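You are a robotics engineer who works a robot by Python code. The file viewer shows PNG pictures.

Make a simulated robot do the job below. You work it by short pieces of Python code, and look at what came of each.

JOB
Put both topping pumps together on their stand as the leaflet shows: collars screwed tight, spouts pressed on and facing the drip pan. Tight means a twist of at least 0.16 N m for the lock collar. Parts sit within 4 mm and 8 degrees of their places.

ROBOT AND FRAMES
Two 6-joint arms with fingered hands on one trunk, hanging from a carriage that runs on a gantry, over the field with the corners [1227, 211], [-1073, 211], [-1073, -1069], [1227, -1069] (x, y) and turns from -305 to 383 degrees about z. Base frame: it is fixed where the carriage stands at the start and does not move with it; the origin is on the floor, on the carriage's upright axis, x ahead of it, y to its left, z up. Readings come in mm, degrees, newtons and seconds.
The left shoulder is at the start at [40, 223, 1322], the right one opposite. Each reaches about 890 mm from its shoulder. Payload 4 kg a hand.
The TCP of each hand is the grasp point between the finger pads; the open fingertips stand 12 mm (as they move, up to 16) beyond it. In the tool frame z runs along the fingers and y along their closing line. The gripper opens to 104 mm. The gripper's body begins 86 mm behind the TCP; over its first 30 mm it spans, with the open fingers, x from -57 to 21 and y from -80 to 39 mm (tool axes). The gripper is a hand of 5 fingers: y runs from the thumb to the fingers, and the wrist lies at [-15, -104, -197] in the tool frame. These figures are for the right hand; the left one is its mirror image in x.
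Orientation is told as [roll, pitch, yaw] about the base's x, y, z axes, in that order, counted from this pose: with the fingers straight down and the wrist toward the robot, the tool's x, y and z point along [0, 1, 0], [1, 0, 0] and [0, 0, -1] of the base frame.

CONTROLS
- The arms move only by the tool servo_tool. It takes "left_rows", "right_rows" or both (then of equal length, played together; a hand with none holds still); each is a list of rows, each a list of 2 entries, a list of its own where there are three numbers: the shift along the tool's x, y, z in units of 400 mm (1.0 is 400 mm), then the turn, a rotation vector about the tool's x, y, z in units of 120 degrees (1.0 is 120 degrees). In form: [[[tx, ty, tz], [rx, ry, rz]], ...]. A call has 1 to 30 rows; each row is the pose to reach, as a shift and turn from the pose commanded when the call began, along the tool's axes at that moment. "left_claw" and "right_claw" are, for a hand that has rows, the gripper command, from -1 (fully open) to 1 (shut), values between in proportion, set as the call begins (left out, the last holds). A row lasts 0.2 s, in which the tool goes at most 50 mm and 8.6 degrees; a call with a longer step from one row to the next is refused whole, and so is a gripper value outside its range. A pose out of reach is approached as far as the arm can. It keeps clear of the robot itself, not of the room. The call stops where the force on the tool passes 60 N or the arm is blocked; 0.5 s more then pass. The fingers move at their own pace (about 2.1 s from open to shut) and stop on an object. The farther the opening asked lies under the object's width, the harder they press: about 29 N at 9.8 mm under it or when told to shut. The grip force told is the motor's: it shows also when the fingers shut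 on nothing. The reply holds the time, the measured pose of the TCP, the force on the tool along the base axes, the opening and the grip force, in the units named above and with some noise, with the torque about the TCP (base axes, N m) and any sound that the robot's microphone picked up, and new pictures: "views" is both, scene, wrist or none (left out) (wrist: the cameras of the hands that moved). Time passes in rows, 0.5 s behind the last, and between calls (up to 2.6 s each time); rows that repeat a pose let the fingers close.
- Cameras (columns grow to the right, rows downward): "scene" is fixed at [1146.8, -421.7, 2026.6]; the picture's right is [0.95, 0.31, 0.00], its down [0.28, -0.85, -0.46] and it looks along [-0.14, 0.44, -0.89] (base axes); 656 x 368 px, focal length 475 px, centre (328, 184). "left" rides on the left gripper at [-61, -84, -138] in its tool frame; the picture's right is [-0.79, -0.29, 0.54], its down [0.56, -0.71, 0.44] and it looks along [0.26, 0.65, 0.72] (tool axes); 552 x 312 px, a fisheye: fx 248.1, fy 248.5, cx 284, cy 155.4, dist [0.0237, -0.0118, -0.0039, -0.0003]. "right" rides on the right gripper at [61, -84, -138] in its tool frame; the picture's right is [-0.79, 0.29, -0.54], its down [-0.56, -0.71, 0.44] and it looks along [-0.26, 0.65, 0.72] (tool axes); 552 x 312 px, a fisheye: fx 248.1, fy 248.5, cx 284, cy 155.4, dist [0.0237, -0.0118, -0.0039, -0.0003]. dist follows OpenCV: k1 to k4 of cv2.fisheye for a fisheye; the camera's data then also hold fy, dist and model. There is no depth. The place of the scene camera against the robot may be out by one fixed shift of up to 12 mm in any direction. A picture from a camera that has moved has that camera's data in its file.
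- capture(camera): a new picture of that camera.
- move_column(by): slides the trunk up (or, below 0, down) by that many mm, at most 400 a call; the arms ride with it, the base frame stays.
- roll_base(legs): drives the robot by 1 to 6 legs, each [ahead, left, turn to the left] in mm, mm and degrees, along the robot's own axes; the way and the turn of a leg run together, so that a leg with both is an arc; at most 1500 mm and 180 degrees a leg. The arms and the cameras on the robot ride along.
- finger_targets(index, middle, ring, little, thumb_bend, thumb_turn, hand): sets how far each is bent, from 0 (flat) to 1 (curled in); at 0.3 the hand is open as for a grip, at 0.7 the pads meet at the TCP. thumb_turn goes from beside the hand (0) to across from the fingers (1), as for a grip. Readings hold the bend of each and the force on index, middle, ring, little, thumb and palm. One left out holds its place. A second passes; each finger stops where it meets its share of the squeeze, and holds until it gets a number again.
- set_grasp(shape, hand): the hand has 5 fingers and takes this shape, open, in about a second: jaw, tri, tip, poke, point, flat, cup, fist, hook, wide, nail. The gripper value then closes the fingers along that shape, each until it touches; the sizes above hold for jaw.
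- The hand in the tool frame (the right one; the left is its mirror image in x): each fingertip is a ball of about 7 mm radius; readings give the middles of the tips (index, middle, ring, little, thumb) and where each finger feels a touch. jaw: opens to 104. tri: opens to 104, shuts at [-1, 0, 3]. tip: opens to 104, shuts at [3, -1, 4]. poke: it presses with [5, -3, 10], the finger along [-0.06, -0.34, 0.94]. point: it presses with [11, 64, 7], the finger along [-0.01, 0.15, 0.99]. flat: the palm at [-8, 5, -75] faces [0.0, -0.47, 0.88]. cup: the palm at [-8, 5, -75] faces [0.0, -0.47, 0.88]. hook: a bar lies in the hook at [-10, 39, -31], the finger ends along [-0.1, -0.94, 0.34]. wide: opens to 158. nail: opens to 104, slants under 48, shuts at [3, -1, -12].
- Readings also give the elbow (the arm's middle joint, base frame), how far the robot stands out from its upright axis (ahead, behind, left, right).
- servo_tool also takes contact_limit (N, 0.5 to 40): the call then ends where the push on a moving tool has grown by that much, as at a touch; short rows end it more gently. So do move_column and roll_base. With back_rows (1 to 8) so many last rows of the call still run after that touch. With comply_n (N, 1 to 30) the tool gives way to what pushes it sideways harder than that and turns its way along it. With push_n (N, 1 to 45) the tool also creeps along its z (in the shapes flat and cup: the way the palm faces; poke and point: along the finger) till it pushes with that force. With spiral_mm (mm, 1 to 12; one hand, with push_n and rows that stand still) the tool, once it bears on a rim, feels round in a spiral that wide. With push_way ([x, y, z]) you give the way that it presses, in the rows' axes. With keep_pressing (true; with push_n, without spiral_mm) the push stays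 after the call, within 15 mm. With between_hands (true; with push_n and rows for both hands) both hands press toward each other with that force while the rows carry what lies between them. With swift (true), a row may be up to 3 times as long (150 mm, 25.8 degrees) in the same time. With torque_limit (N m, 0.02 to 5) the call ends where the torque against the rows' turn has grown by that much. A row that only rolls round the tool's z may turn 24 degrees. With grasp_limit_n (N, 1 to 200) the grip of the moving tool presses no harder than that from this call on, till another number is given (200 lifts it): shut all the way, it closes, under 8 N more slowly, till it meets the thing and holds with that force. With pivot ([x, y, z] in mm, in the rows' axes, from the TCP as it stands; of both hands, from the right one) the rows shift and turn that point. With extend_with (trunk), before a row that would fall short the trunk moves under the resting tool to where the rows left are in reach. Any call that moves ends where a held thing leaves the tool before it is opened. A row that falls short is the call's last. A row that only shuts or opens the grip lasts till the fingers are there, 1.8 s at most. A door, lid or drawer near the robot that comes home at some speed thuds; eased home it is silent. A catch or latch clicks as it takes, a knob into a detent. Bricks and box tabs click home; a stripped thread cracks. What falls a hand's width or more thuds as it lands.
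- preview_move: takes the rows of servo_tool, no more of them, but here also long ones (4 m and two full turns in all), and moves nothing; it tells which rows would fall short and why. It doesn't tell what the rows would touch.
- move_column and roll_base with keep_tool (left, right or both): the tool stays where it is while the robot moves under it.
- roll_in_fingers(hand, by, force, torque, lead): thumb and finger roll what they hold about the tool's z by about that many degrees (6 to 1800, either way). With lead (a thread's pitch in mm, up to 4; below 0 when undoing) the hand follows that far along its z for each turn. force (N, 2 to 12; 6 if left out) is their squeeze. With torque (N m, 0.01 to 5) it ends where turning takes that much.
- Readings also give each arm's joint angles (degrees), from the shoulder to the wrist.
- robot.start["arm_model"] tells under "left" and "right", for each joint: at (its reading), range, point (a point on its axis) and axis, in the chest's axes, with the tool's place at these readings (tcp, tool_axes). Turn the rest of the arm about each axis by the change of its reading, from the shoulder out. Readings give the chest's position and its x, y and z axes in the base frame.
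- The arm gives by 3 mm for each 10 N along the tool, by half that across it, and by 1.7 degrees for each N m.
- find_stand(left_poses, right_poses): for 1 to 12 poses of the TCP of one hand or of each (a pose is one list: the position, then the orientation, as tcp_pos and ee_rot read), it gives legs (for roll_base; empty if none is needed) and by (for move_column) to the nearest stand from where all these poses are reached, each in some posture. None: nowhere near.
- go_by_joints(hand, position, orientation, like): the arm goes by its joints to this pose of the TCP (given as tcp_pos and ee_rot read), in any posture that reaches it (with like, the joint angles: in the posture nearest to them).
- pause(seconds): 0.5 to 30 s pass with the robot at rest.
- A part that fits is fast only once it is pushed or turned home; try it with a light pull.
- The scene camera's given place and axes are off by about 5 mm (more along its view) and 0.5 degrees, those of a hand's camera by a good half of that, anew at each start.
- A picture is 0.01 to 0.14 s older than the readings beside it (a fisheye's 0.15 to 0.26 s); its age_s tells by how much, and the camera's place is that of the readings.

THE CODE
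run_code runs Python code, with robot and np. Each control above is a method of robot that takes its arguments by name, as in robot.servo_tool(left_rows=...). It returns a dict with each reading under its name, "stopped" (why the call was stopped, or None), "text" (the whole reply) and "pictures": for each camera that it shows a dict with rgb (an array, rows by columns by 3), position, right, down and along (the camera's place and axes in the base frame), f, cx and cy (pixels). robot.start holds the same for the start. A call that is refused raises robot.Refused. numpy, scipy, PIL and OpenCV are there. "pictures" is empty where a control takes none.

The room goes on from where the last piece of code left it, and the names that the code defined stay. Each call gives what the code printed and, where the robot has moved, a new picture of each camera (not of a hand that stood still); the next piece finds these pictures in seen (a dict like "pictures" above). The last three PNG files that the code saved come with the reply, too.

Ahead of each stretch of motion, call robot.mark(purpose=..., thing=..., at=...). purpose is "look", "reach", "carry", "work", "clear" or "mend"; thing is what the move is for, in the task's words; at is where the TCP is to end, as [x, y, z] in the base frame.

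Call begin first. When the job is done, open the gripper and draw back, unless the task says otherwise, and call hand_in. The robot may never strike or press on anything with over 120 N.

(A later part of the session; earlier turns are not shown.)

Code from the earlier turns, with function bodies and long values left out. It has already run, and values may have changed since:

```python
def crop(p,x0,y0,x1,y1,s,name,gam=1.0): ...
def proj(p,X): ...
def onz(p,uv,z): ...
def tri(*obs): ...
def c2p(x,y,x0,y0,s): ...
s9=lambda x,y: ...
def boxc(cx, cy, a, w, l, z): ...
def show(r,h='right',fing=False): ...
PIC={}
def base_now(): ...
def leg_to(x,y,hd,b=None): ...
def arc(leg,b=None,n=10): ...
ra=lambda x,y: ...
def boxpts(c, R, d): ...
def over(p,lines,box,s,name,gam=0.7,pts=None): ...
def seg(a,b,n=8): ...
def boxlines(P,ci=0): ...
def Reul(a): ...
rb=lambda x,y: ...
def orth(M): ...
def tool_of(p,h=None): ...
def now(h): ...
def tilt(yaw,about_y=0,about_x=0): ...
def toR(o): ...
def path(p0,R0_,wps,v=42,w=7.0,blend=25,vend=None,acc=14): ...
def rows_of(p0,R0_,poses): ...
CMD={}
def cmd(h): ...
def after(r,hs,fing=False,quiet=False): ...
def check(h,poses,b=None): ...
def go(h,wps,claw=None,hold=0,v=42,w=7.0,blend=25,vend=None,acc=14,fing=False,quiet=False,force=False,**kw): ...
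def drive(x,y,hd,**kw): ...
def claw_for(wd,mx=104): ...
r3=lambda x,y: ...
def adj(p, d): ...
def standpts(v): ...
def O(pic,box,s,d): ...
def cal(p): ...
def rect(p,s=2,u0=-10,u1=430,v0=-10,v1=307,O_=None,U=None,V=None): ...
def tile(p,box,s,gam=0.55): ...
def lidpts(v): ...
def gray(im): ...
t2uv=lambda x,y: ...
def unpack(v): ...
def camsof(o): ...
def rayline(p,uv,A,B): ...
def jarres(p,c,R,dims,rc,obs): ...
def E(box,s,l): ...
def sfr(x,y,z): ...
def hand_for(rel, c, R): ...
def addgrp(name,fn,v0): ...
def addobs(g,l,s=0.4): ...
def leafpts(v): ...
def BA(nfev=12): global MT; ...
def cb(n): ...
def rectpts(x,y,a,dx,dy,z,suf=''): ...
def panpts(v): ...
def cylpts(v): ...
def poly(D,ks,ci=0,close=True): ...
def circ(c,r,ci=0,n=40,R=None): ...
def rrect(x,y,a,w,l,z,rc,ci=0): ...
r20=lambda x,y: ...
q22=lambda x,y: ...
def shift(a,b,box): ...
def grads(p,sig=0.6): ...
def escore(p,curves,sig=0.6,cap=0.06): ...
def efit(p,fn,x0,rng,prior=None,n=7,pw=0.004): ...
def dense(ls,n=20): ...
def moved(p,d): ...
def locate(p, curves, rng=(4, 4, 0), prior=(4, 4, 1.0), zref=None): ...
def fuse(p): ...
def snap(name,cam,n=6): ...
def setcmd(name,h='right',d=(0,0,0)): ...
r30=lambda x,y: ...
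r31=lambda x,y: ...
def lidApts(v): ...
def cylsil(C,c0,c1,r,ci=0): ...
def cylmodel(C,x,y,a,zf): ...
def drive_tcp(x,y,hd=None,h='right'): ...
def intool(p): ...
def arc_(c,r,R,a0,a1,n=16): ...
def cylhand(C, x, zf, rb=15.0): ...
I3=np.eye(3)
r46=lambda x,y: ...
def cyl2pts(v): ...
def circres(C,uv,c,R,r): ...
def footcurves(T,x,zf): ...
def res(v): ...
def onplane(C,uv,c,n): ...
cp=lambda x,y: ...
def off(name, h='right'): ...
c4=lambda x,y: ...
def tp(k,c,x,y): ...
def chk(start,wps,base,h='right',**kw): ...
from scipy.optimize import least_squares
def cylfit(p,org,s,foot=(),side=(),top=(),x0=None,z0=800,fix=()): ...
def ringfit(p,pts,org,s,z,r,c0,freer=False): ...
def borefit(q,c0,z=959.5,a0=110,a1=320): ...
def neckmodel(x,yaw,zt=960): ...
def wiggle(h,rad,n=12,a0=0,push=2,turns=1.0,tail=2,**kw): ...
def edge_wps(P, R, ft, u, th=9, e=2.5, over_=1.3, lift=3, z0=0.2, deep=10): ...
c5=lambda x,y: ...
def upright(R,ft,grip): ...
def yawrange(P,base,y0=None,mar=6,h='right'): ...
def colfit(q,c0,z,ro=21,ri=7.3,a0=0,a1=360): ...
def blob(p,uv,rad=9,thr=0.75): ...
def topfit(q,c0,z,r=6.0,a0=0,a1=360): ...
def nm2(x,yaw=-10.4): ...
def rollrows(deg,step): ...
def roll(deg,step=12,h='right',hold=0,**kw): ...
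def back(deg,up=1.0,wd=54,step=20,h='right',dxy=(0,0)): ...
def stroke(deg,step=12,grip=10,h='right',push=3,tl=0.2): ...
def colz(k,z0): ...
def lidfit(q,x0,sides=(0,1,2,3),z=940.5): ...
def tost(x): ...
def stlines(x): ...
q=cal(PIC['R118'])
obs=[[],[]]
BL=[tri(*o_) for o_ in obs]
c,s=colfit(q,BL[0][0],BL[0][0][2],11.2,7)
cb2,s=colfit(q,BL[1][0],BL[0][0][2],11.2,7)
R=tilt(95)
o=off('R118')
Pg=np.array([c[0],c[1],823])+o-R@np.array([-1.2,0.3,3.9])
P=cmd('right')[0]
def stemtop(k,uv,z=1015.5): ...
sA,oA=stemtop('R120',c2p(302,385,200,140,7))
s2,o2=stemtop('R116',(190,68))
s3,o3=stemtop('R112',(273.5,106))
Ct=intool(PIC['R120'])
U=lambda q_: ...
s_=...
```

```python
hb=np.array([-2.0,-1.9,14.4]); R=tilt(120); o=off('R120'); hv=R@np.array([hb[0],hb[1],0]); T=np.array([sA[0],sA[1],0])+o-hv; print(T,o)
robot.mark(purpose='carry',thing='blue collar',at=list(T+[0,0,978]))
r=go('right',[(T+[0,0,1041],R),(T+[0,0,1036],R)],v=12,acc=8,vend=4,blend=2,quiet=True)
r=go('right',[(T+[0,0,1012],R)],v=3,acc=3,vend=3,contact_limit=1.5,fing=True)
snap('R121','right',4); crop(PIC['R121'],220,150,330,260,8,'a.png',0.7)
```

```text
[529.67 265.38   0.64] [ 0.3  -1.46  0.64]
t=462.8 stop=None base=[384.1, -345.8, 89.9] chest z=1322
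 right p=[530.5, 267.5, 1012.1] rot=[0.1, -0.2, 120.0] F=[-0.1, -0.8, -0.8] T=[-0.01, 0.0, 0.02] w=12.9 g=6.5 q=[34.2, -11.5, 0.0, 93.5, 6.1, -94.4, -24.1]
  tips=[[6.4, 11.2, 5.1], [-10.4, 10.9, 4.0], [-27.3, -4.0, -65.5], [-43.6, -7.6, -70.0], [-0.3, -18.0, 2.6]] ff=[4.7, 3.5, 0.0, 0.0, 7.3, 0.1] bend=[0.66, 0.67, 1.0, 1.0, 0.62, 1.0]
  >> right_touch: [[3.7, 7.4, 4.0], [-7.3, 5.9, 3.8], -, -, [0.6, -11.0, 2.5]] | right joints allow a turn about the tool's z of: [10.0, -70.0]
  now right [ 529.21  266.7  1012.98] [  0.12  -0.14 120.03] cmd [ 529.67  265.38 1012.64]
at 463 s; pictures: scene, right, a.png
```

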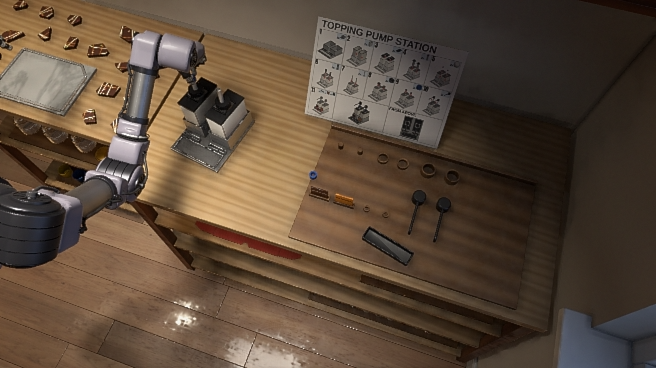

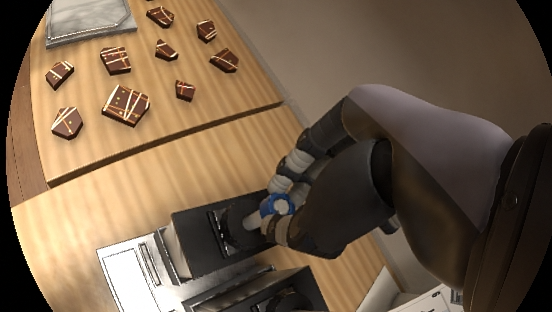

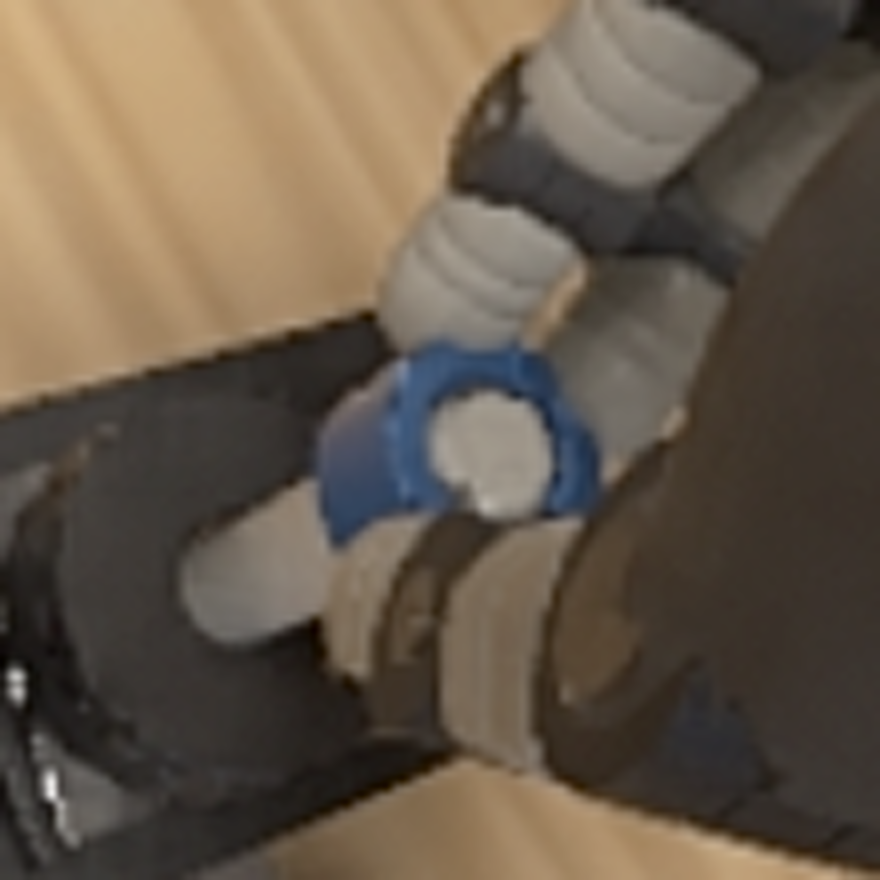

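```python
r=go('right',[(T+[0.2,-0.3,972],R)],v=5,acc=5,vend=3,contact_limit=2.5,fing=True)
snap('R122','right',3); P,R_=tool_of(PIC['R122']); print(P)
assert r['stopped'] and P[2]<981
CMD['right']=(P.copy(),R_.copy())
robot.mark(purpose='clear',thing='blue collar',at=list(P+[20,0,70]))
r=go('right',[],claw=claw_for(36),hold=2,quiet=True)
r=go('right',[(P+[0,0,58],R),((575,262,1050),118)],v=30,hold=1,quiet=True)
snap('R123','right',5); crop(PIC['R123'],140,130,330,312,5,'a.png',0.7)
robot.mark(purpose='reach',thing='blue collar',at=[906,182,825])
r=go('right',[((690,245,1050),112),((850,195,940),96),((905,181,875),92)],hold=2,fing=True)
snap('R124','right',6); crop(PIC['R124'],190,160,310,280,7,'b.png',0.6)
```

```text
t=465.1 stop=stopped in row 9 (right hand): the force on the tool changed by as much as was asked; the commanded pose now lies on the row's line, as far along as the tool got base=[384.1, -345.7, 89.9] chest z=1322
 right p=[529.9, 265.7, 979.5] rot=[0.1, -0.2, 120.0] F=[-0.2, 0.1, 0.9] T=[0.03, 0.02, 0.01] w=13.1 g=6.9 q=[31.5, -11.1, 0.0, 91.6, 6.5, -89.9, -25.1]
  tips=[[6.7, 11.0, 3.8], [-10.4, 10.9, 4.0], [-27.3, -4.0, -65.5], [-43.6, -7.6, -70.0], [-0.3, -18.0, 2.6]] ff=[4.9, 3.8, 0.0, 0.1, 7.3, 0.1] bend=[0.67, 0.68, 1.0, 1.0, 0.62, 1.0]
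  >> right_touch: [[4.2, 7.0, 4.1], [-6.0, 6.7, 4.3], -, -, [0.3, -13.0, 2.5]] | right joints allow a turn about the tool's z of: [10.0, -90.0] | stopped in row 9 (right hand): the force on the tool changed by as much as was asked; the commanded pose now lies on the row's line, as far along as the tool got
  now right [530.55 267.11 980.28] [  0.05  -0.15 119.98] cmd None
[530.23 266.4  979.89]
t=471.6 stop=None base=[384.1, -345.8, 89.9] chest z=1322
 right p=[906.4, 180.7, 876.1] rot=[0.0, 0.2, 91.8] F=[0.6, -0.8, 0.4] T=[-0.01, 0.03, 0.02] w=37.6 g=0.1 q=[10.3, 39.4, 0.0, 84.9, 42.6, -59.8, -6.0]
  tips=[[8.5, 26.2, 4.1], [-9.7, 25.1, 3.5], [-25.3, -7.5, -56.1], [-41.6, -10.7, -62.1], [-0.2, -26.1, 2.8]] ff=[0.0, 0.0, 0.0, 0.0, 0.0, 0.0] bend=[0.56, 0.56, 0.95, 0.96, 0.55, 1.0]
  >> left_mean force: [-0.17, -0.26, -0.09] | right_mean force: [0.15, 0.15, 0.02] | right joints allow a turn about the tool's z of: [140.0, -70.0]
  now right [905.45 178.95 875.59] [ 0.1   0.21 91.98] cmd [905. 181. 875.]
at 472 s; pictures: scene, right, a.png, b.png
```

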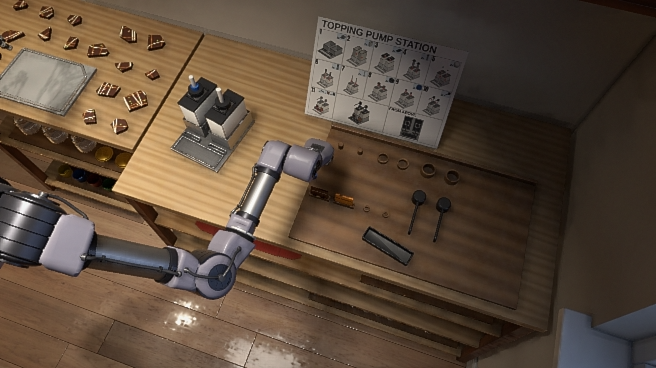

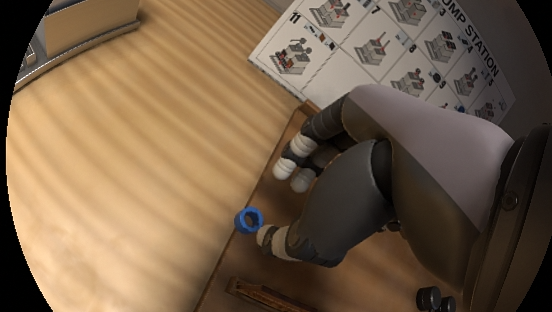

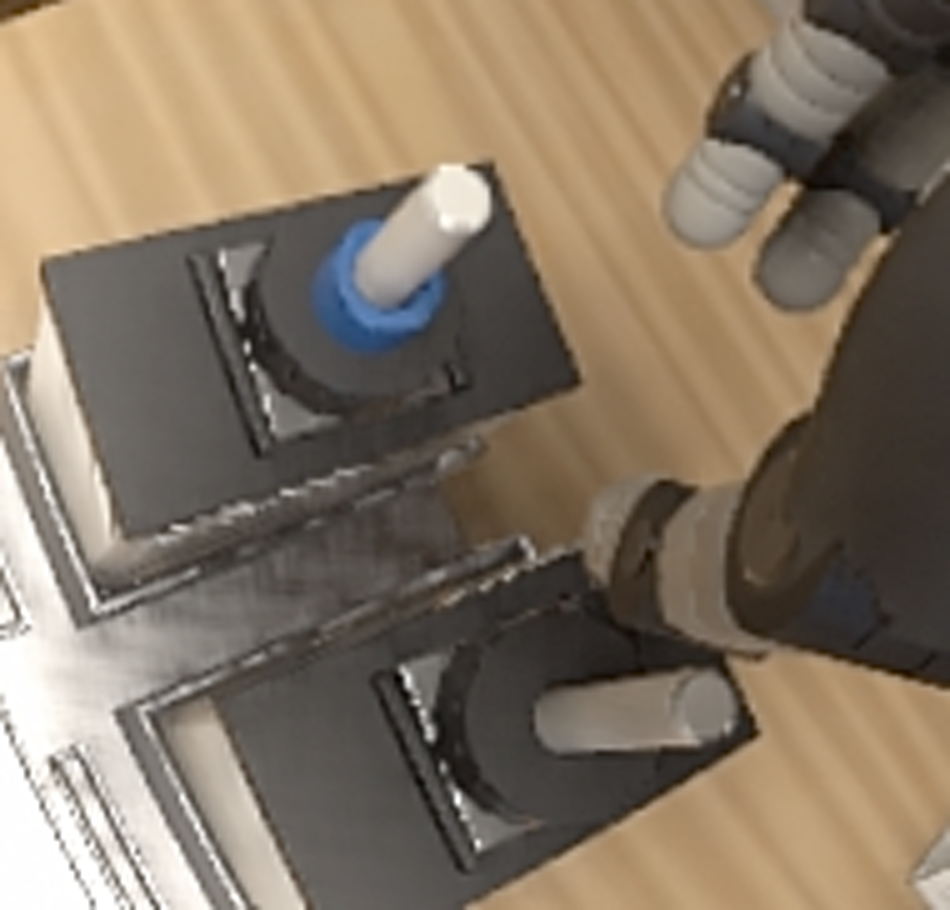

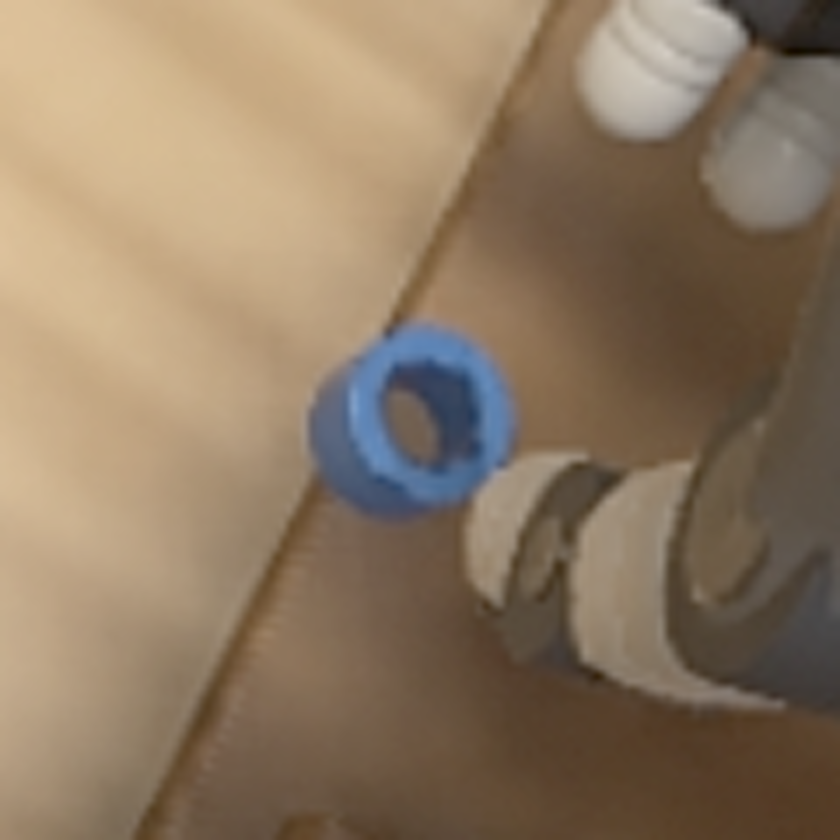

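```python
crop(PIC['R80'],195,125,315,225,9,'a.png',0.6); crop(PIC['R100'],130,65,250,312,4,'b.png',0.6); crop(PIC['R99'],125,125,225,312,5,'c.png',0.6)
```

```text
at 472 s; pictures: a.png, b.png, c.png
```

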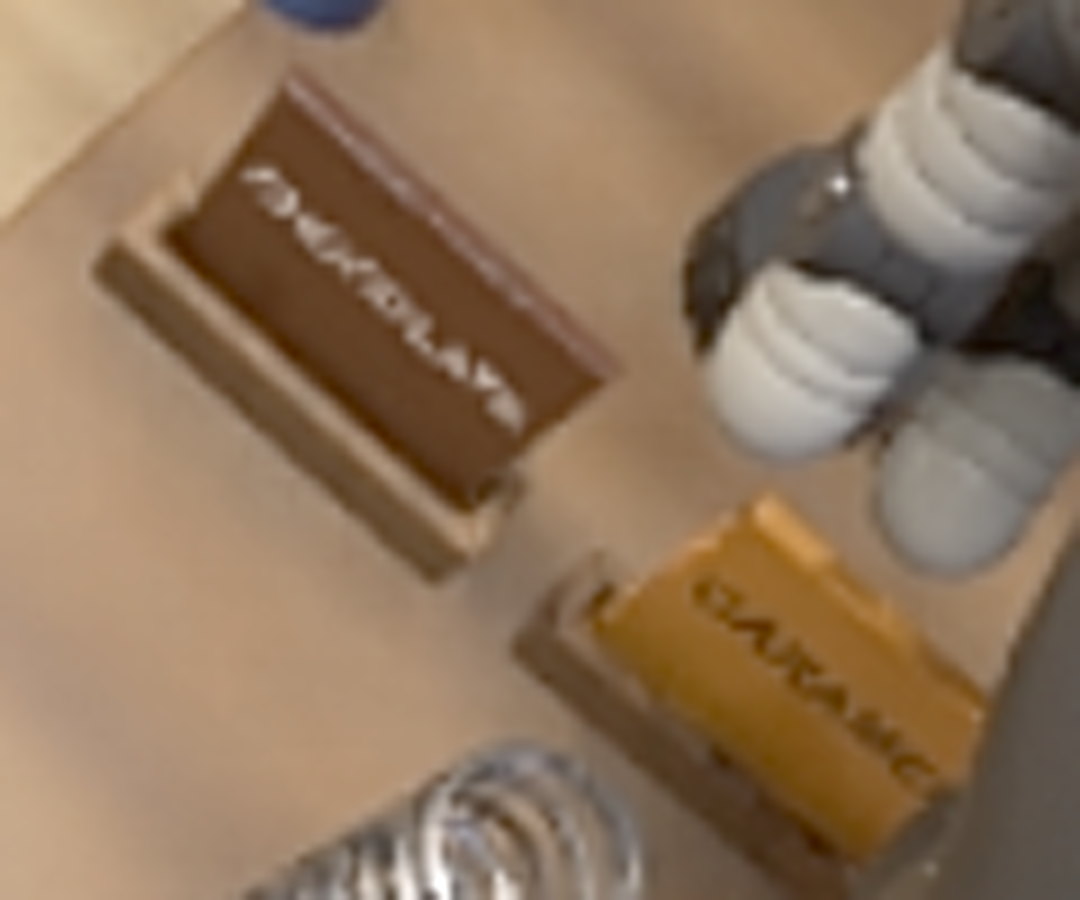

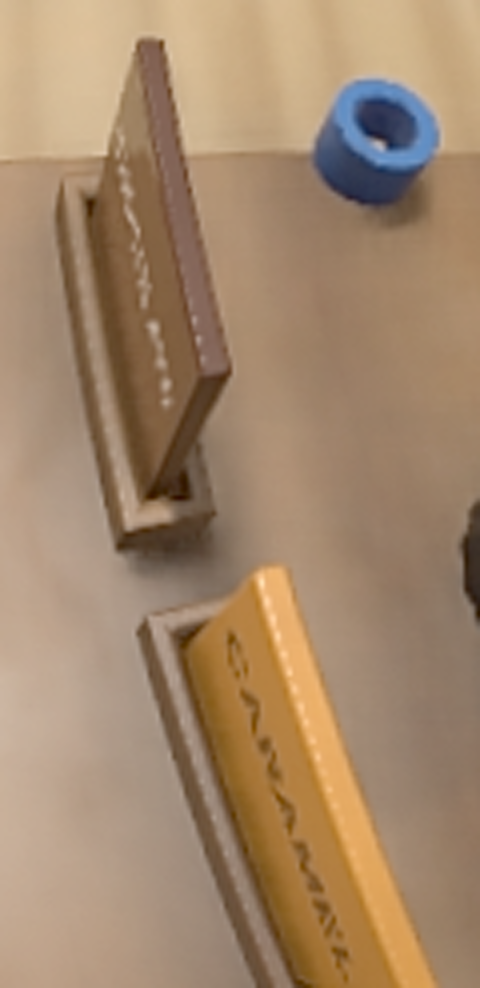

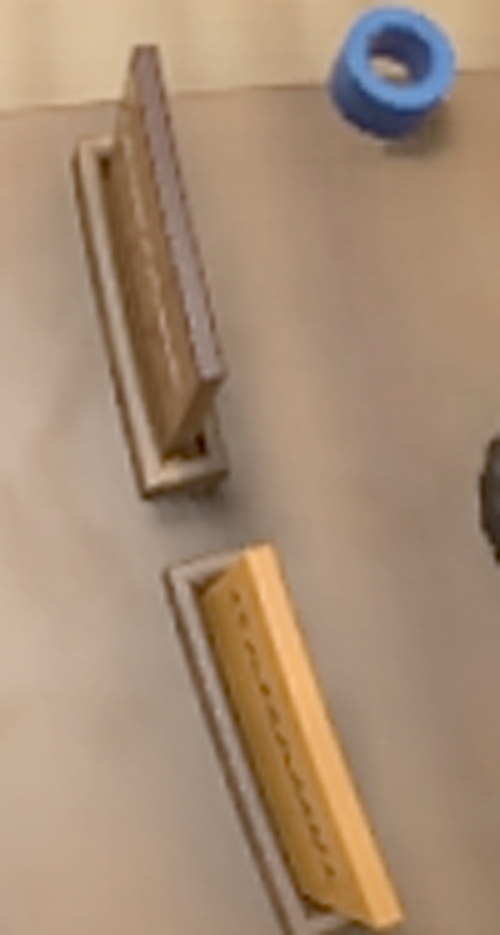

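```python
A80=lambda x,y:(cal(PIC['R80']),c2p(x,y,195,125,9)); A100=lambda x,y:(cal(PIC['R100']),c2p(x,y,130,65,4)); A99=lambda x,y:(cal(PIC['R99']),c2p(x,y,125,125,5))
print('brown TL front',tri(A80(285,85),A100(137,41),A99(134,47)))
print('brown TR front',tri(A80(605,378),A100(204,377),A99(200,381)))
print('brown TR back',tri(A80(624,364),A100(231,369),A99(224,374)))
print('orange TL front',tri(A80(752,508),A100(255,570),A99(246,549)))
print('orange TL back',tri(A80(772,492),A100(288,567),A99(272,546)))
print('orange TR',onz(*A99(376,926),847),onz(*A99(403,917),847))
print('holder brown FR top',tri(A80(468,558),A100(134,535),A99(153,487)),'FL',tri(A80(115,238),A100(63,180),A99(79,146)))
```

```text
brown TL front (array([919.9 , 124.77, 861.33]), [0.5640962658355532, 0.6497968101183567, 0.47688173457662497])
brown TR front (array([969.34, 125.11, 860.59]), [1.1263134719835342, 1.0506993368618291, 0.8535134887014395])
brown TR back (array([969.56, 128.01, 861.8 ]), [0.5645669482487894, 0.830183761678947, 0.7275008913931736])
orange TL front (array([992.13, 124.98, 861.23]), [1.2905225671776457, 1.3104781895479696, 0.8051788842576239])
orange TL back (array([992.75, 128.28, 861.96]), [1.0955277413061442, 1.2849791563313662, 0.8929671378077129])
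orange TR [1044.63  126.74  847.  ] [1044.77  130.78  847.  ]
holder brown FR top (array([974.8 , 120.92, 820.  ]), [0.8905420298224597, 1.3395527597167258, 0.9635668497273905]) FL (array([914.79, 119.94, 821.42]), [0.7613822686958465, 0.3789048949117629, 0.4190224989217119])
at 472 s; pictures: none, as the robot has not moved
```

```python
q=cal(PIC['R124']); c,s=colfit(q,[906,182],825.8,11.0,6.9); print(c,s)
assert np.linalg.norm(c[:2]-[906,182])<3.5
R=tilt(82); o=off('R124'); Pg=np.array([c[0],c[1],821.8])+o-R@np.array([-1.2,-0.7,3.9]); print(Pg,o)
robot.mark(purpose='reach',thing='blue collar',at=list(Pg))
r=go('right',[(Pg+[0,0,30],R),(Pg+[0,0,20],R)],claw=claw_for(33),v=22,vend=5,quiet=True)
r=go('right',[(Pg,R)],v=5,acc=5,contact_limit=2.5,quiet=True); print(r['stopped'])
assert not r['stopped']
r=go('right',[],claw=1,hold=4,grasp_limit_n=7,fing=True)
snap('R125','right',4); crop(PIC['R125'],230,150,330,250,8,'a.png',0.6); zb=(tool_of(PIC['R125'])[0][2]+Pg[2]-o[2])/2-812; print(zb)
if 9<r['right_gripper_width']<20:
    P=cmd('right')[0]
    robot.mark(purpose='carry',thing='blue collar',at=[621,251,979])
    r=go('right',[(P+[0,0,50],None),((790,225,1015),100),((700,250,1052),112),((642,257,1043),115)],acc=10,hold=2,fing=True,vend=6)
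    snap('R126','right',6); crop(PIC['R126'],200,140,330,260,7,'b.png',0.7)
```

```text
[907.05 181.35 825.8 ] 0.5302378817395788
[905.03 183.39 824.85] [-0.92  1.17 -0.85]
None
t=476.2 stop=None base=[384.1, -345.8, 89.9] chest z=1322
 right p=[905.2, 183.3, 824.5] rot=[-0.2, 0.1, 82.1] F=[-0.2, 0.0, 1.2] T=[0.0, -0.01, -0.06] w=15.1 g=5.0 q=[11.1, 32.6, 0.0, 77.9, 30.6, -54.0, 1.7]
  tips=[[7.5, 14.9, 3.9], [-9.9, 12.2, 3.7], [-26.1, -6.9, -61.5], [-42.3, -9.9, -66.6], [0.2, -16.7, 2.3]] ff=[1.7, 2.3, 0.0, 0.0, 4.0, 0.1] bend=[0.65, 0.66, 0.99, 1.0, 0.63, 1.0]
  >> left_mean force: [-0.05, 0.03, 0.06] | right_mean force: [0.07, -0.06, 0.1] | right_touch: [[2.5, 9.3, 3.7], [-7.0, 8.3, 4.0], -, -, [-0.9, -11.0, 2.1]] | right joints allow a turn about the tool's z of: [120.0, -60.0]
  now right [904.36 184.19 825.45] [-0.27  0.09 82.19] cmd [905.03 183.39 824.85]
13.338250405507324
t=479.5 stop=None base=[384.1, -345.8, 89.9] chest z=1322
 right p=[640.8, 257.6, 1043.5] rot=[-0.2, 0.2, 114.8] F=[-0.8, 0.6, 0.3] T=[0.03, 0.0, -0.02] w=15.9 g=7.0 q=[34.8, 5.5, 0.0, 99.5, 20.2, -99.5, -17.0]
  tips=[[7.5, 14.9, 3.9], [-9.9, 12.2, 3.7], [-27.1, -4.3, -64.9], [-42.9, -7.2, -69.9], [0.0, -17.4, 1.3]] ff=[2.5, 3.7, 0.1, 0.0, 5.6, 0.1] bend=[0.65, 0.66, 1.0, 1.0, 0.62, 1.0]
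  >> left_mean force: [0.14, 0.25, 0.4] | right_mean force: [-0.33, -0.41, 0.0] | right_touch: [[3.9, 9.2, 3.8], [-7.3, 8.6, 4.1], -, -, [0.0, -10.9, 2.2]] | right joints allow a turn about the tool's z of: [120.0, -50.0]
  now right [ 640.18  257.55 1042.99] [ -0.08   0.2  114.76] cmd [ 642.  257. 1043.]
at 480 s; pictures: scene, right, a.png, b.png
```

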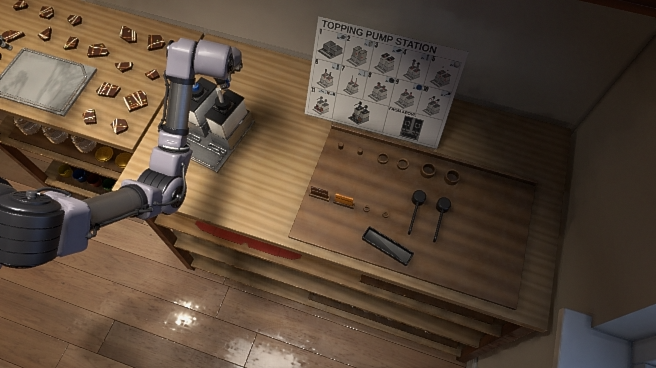

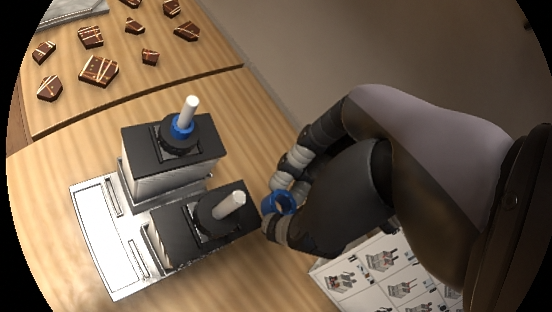

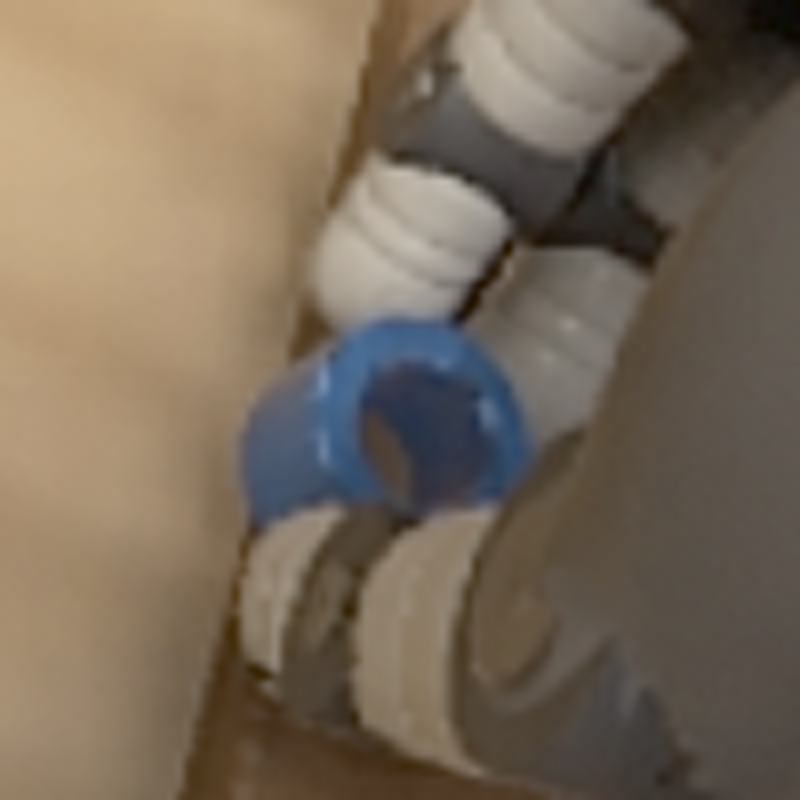

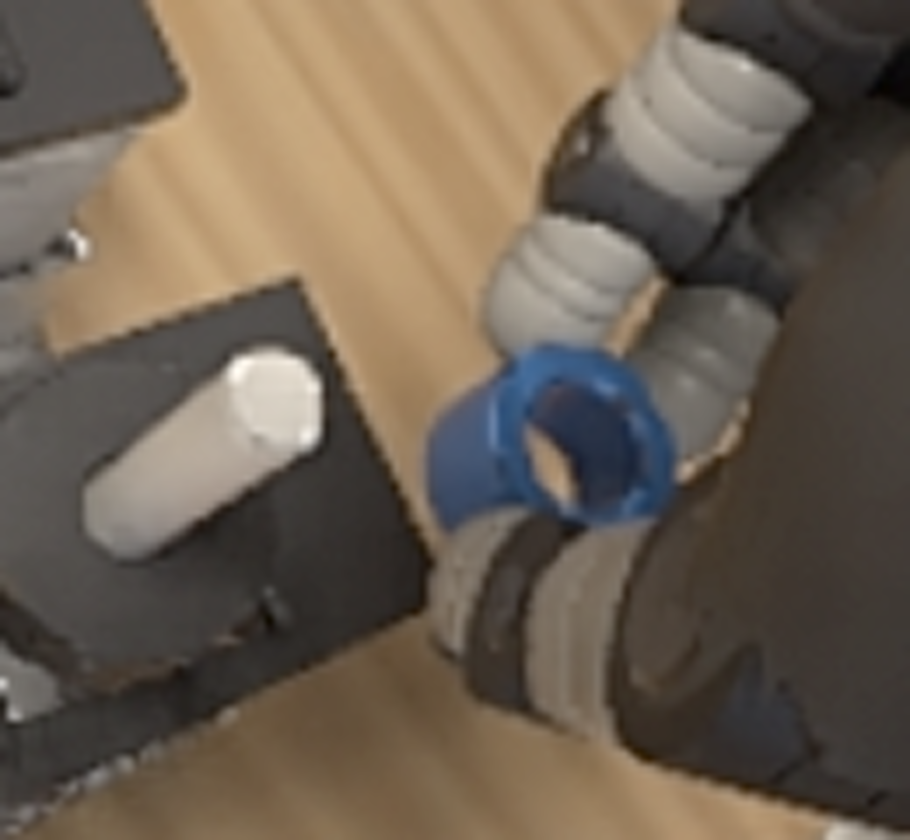

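```python
sB,oB=stemtop('R126',c2p(276,398,200,140,7)); print(sB)
Ct=intool(PIC['R126']); zb=13.2
ti=ringfit(Ct,[(523,430),(535,395),(570,380),(612,405),(637,455),(620,505),(540,480)],(200,140),7,zb-13.8,7,[-1,-1],True)
to=ringfit(Ct,[(492,420),(503,372),(555,343),(620,363),(660,415),(677,475),(505,480)],(200,140),7,zb-13.8,11.2,[-1,-1],True)
s_=least_squares(lambda x:[circres(Ct,U(q_),np.array([x[0],x[1],zb]),I3,11.2) for q_ in [(426,465),(433,425),(432,505)]]+[circres(Ct,U(q_),np.array([x[0],x[1],zb]),I3,7) for q_ in [(530,425),(560,452),(577,495)]],[-1,-1]); print('bottom',s_.x,np.round(s_.fun,1))
hb=(np.r_[s_.x,zb]*2+ti+to)/4; print(hb)
R=tilt(115); o=off('R126'); hv=R@np.array([hb[0],hb[1],0]); T=np.array([sB[0],sB[1],0])+o-hv; print(T,o)
robot.mark(purpose='carry',thing='blue collar',at=list(T+[0,0,978]))
r=go('right',[(T+[0,0,1040],R),(T+[0,0,1035],R)],v=12,acc=8,vend=4,blend=2,quiet=True)
r=go('right',[(T+[0,0,1014],R)],v=3,acc=3,vend=3,contact_limit=1.5,quiet=True); print(r['stopped'],r['right_contact_force'])
if not r['stopped']:
    r=go('right',[(T+[0,0,972],R)],v=5,acc=5,vend=3,contact_limit=2.5,quiet=True)
show(r,fing=True)
snap('R127','right',4); crop(PIC['R127'],220,150,330,260,8,'a.png',0.7)
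```

```text
[ 619.98  250.07 1015.5 ]
ring [-1.16 -0.15  6.67] [-0.   0.2  0.2 -0.4 -0.   0.3 -0.3]
ring [-1.54  0.24 10.69] [-0.1  0.3  0.  -0.1 -0.3  0.4 -0.2]
bottom [-2.24  0.44] [-0.1  0.2 -0.2  0.  -0.2  0.1]
[-1.8   0.25  6.3 ]
[619.96 248.52  -0.25] [ 1.51 -0.58 -0.25]
None [-0.5, 0.4, -0.2]
t=484.8 stop=stopped in row 9 (right hand): the force on the tool changed by as much as was asked; the commanded pose now lies on the row's line, as far along as the tool got base=[384.1, -345.7, 89.9] chest z=1322
 right p=[620.7, 249.0, 979.0] rot=[-0.2, 0.2, 114.8] F=[-0.3, 0.4, 1.9] T=[-0.02, 0.0, -0.02] w=15.9 g=6.7 q=[28.0, 1.5, 0.0, 97.8, 16.0, -91.4, -19.8]
  tips=[[7.1, 12.9, 3.5], [-9.9, 12.2, 3.7], [-27.1, -4.3, -64.9], [-42.9, -7.2, -69.9], [0.0, -17.4, 1.3]] ff=[2.6, 4.1, 0.1, 0.0, 6.0, 0.0] bend=[0.66, 0.67, 1.0, 1.0, 0.62, 1.0]
  >> right_touch: [[2.5, 8.5, 3.2], [-6.6, 7.4, 4.5], -, -, [-0.2, -11.4, 2.1]] | right joints allow a turn about the tool's z of: [60.0, -70.0] | stopped in row 9 (right hand): the force on the tool changed by as much as was asked; the commanded pose now lies on the row's line, as far along as the tool got
at 485 s; pictures: scene, right, a.png
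```

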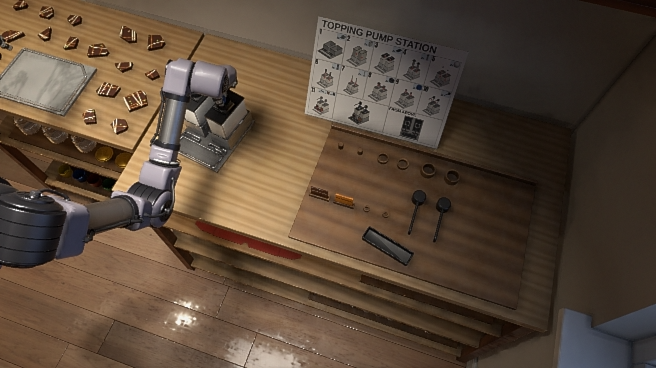

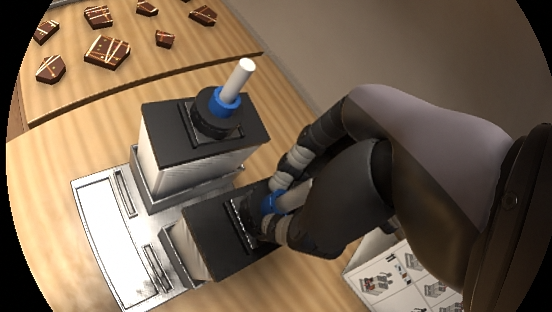

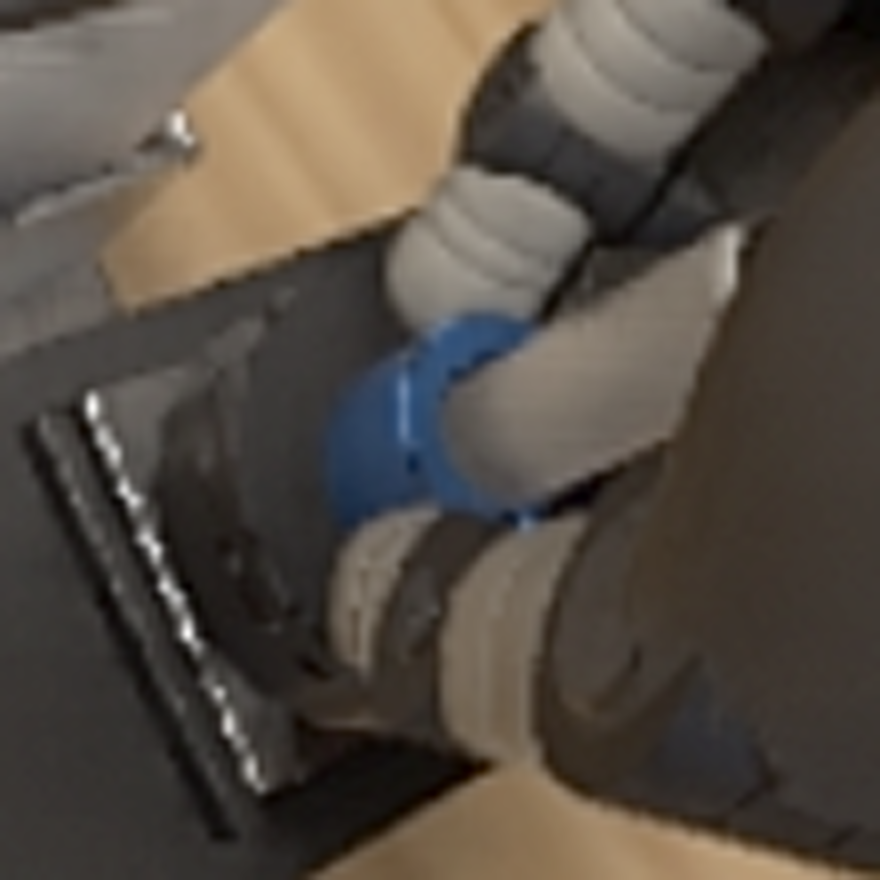

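```python
crop(PIC['R11'],135,20,285,155,7,'a.png',0.5); crop(PIC['R70'],150,225,360,312,6,'b.png',0.5); crop(PIC['R19'],180,140,270,250,9,'c.png',0.5)
```

```text
at 485 s; pictures: a.png, b.png, c.png
```

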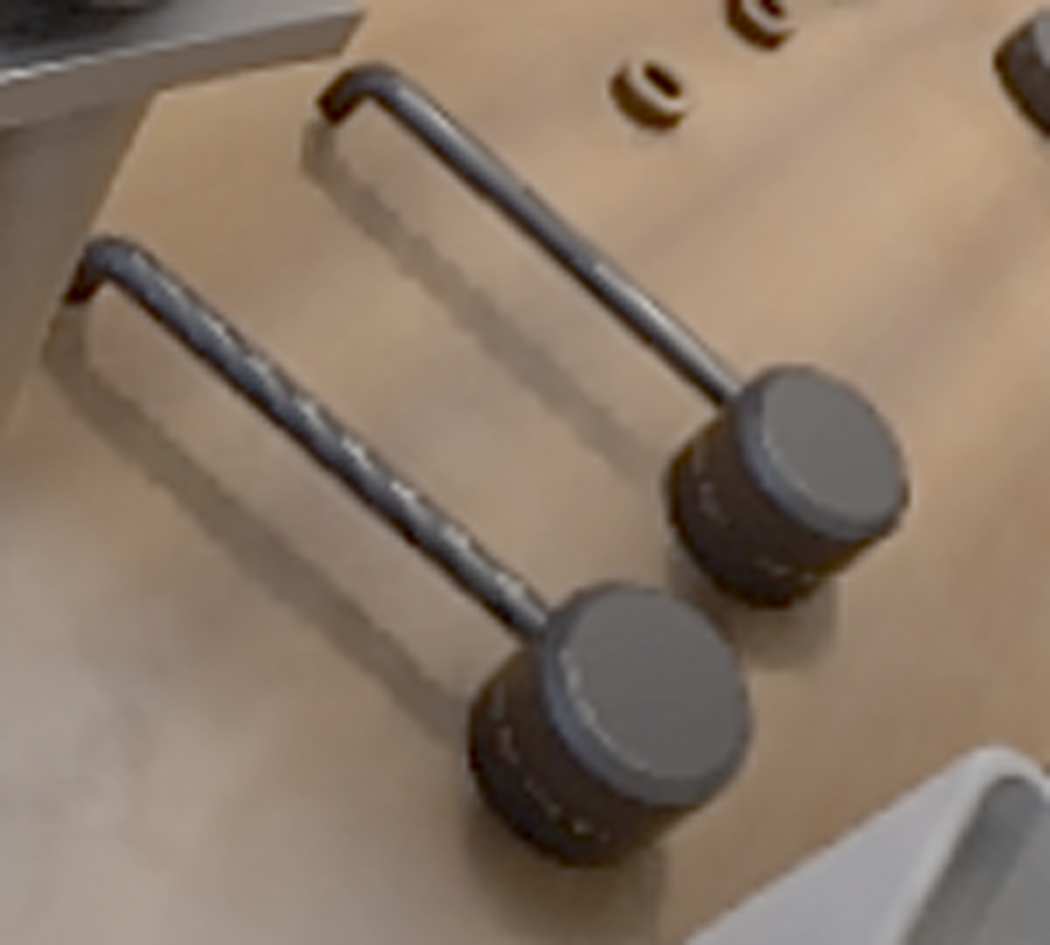

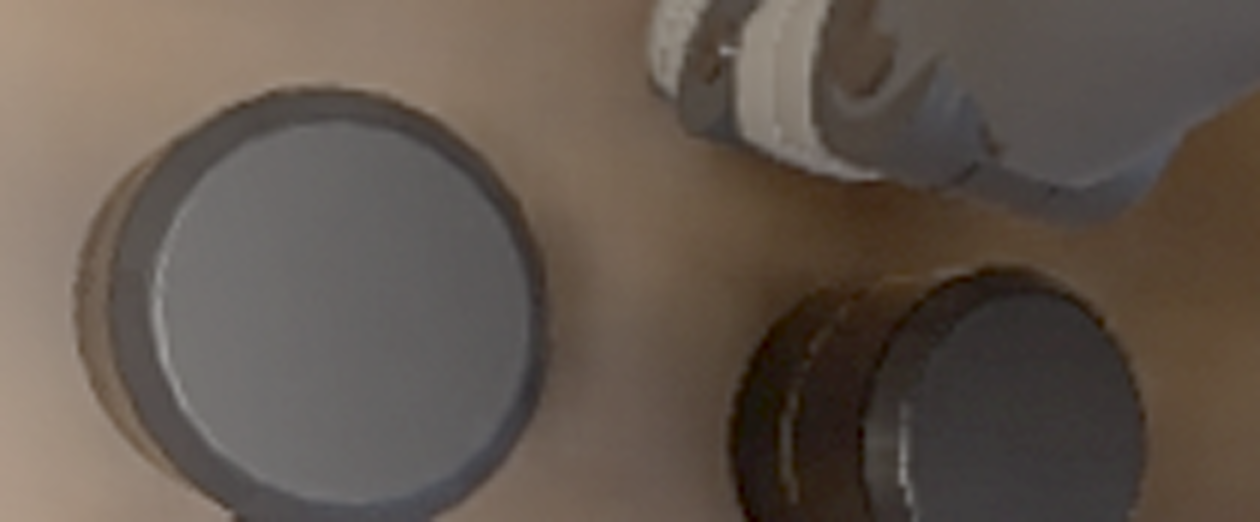

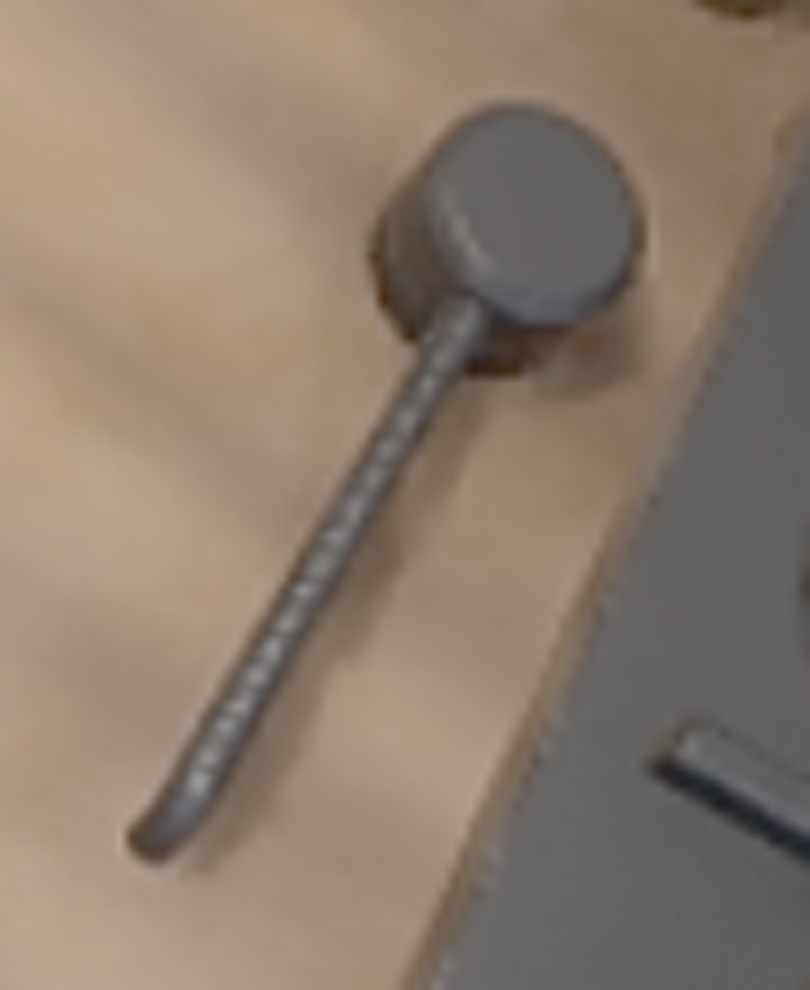

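```python
def fitcirc(obs,x0,fixr=None):
    def f(x):
        o_=[]
        for k,org,s,pts in obs:
            q=cal(PIC[k]); o_+=[circres(q,c2p(a_,b_,org[0],org[1],s),x[:3],I3,x[3]) for a_,b_ in pts]
        return o_+([10*(x[3]-fixr)] if fixr else [])
    s_=least_squares(f,x0); print(s_.x,'rms %.2f'%np.sqrt(np.mean(s_.fun**2))); return s_.x
print('head1 top'); h1=fitcirc([('R11',(135,20),7,[(762,420),(800,370),(860,395),(902,470),(880,520),(830,518),(780,475)]),('R70',(150,225),6,[(153,310),(200,180),(340,120),(470,180),(532,320),(480,450),(350,505),(210,450)]),('R19',(180,140),9,[(440,190),(470,125),(530,105),(610,145),(635,230),(590,290),(510,290),(460,245)]),('R69',(130,120),4,[(133,605),(160,548),(215,526),(275,555),(296,615),(270,672),(215,690),(155,665)])],[1210,205,848,15])
print('head2 top'); h2=fitcirc([('R11',(135,20),7,[(562,665),(590,610),(640,590),(715,630),(745,715),(715,770),(665,778),(595,735)]),('R70',(150,225),6,[(903,430),(935,335),(1020,295),(1110,335),(1143,430)]),('R69',(130,120),4,[(472,690),(490,640),(535,620),(585,642),(600,690),(575,742),(525,757),(485,735)])],[1279,205,848,15])
print('head2 bottom'); fitcirc([('R11',(135,20),7,[(467,740),(480,700),(480,800),(520,845),(575,866),(620,860)]),('R70',(150,225),6,[(728,440),(742,370),(790,305),(735,510)]),('R69',(130,120),4,[(408,685),(418,645),(420,730),(450,617)])],[1279,205,820,18],18)
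print('head2 shoulder'); fitcirc([('R11',(135,20),7,[(540,665),(560,735),(610,785),(670,806),(720,785),(750,720),(600,583)]),('R70',(150,225),6,[(860,430),(885,345),(940,285),(1005,266)]),('R69',(130,120),4,[(452,690),(470,635),(525,604)])],[1279,205,845,18])
B11=lambda x,y:(cal(PIC['R11']),c2p(x,y,135,20,7)); B19=lambda x,y:(cal(PIC['R19']),c2p(x,y,180,140,9))
print('tube1 root',tri(B11(735,395),B19(465,310)),'bend',tri(B11(378,84),B19(195,800)),'tip',tri(B11(330,113),B19(148,843)))
print('tube2 root',onz(*B11(540,625),839),'bend',onz(*B11(112,258),833))
```

```text
head1 top
[1212.11  206.31  841.03   16.04] rms 1.26
head2 top
[1282.01  205.19  840.65   15.73] rms 0.45
head2 bottom
[1281.64  205.39  811.24   18.  ] rms 0.35
head2 shoulder
[1281.78  205.21  837.47   18.51] rms 0.37
tube1 root (array([1212.02,  187.73,  834.05]), [1.3675830368136441, 1.3675830368136257]) bend (array([1213.26,  102.03,  831.28]), [1.215230250874211, 1.2152302508741004]) tip (array([1212.29,   97.03,  818.04]), [1.3155370033682865, 1.3155370033681772])
tube2 root [1287.53  186.09  839.  ] bend [1285.18  100.66  833.  ]
at 485 s; pictures: none, as the robot has not moved
```

```python
P,R=tool_of(PIC['R127']); CMD['right']=(P.copy(),R.copy())
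for B in [(1000,-420,100,1322),(990,-400,100,1322)]:
    chk(((1282,205,1040),150),[((1282,205,834),160)],B)
robot.mark(purpose='clear',thing='blue collar',at=[750,235,1050])
r=go('right',[],claw=claw_for(40),hold=2,quiet=True)
r=go('right',[(P+[0,0,58],R),((670,250,1052),122)],v=30,hold=1,quiet=True)
snap('R128','right',5); crop(PIC['R128'],80,70,320,312,4,'a.png',0.7)
robot.mark(purpose='reach',thing='spout',at=[1282,205,834])
r=go('right',[((755,225,1050),145)],claw=claw_for(54),quiet=True)
r=drive_tcp(1275,198,100)
r=go('right',[((1281,204,890),160)],hold=2,fing=True)
snap('R129','right',6); crop(PIC['R129'],110,140,330,290,5,'b.png',0.55)
```

```text
base [1000 -420  100] err 0.0 margin 18 q2 24..33 step 6 rows 8
base [ 990 -400  100] err 0.0 margin 19 q2 26..37 step 7 rows 8
t=493.7 stop=None base=[1012.2, -428.6, 99.7] chest z=1322
 right p=[1281.6, 194.9, 1050.7] rot=[0.0, 0.0, 154.4] F=[-0.1, 0.0, 0.1] T=[0.01, -0.01, -0.03] w=52.6 g=0.1 q=[36.9, 30.7, 0.0, 91.0, 61.0, -102.2, -40.9]
t=495.6 stop=None base=[1012.6, -428.6, 99.7] chest z=1322
 right p=[1281.6, 204.8, 890.2] rot=[-0.2, 0.2, 159.8] F=[0.2, -0.9, 0.2] T=[-0.03, -0.02, 0.0] w=52.6 g=0.0 q=[33.3, 23.6, 0.0, 69.2, 54.1, -88.8, -64.9]
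  tips=[[9.5, 33.4, 3.2], [-9.4, 34.0, 2.9], [-26.2, -8.7, -55.6], [-42.2, -10.6, -61.9], [0.2, -34.9, 3.2]] ff=[0.0, 0.0, 0.0, 0.0, 0.0, 0.0] bend=[0.5, 0.49, 0.95, 0.96, 0.51, 1.0]
  >> left_mean force: [0.0, 0.07, 0.17] | right_mean force: [0.06, -0.17, -0.36] | right joints allow a turn about the tool's z of: [200.0, -30.0]
  now right [1280.58  203.77  889.89] [ -0.26   0.13 159.94] cmd [1281.  204.  890.]
at 496 s; pictures: scene, right, left, a.png, b.png
```

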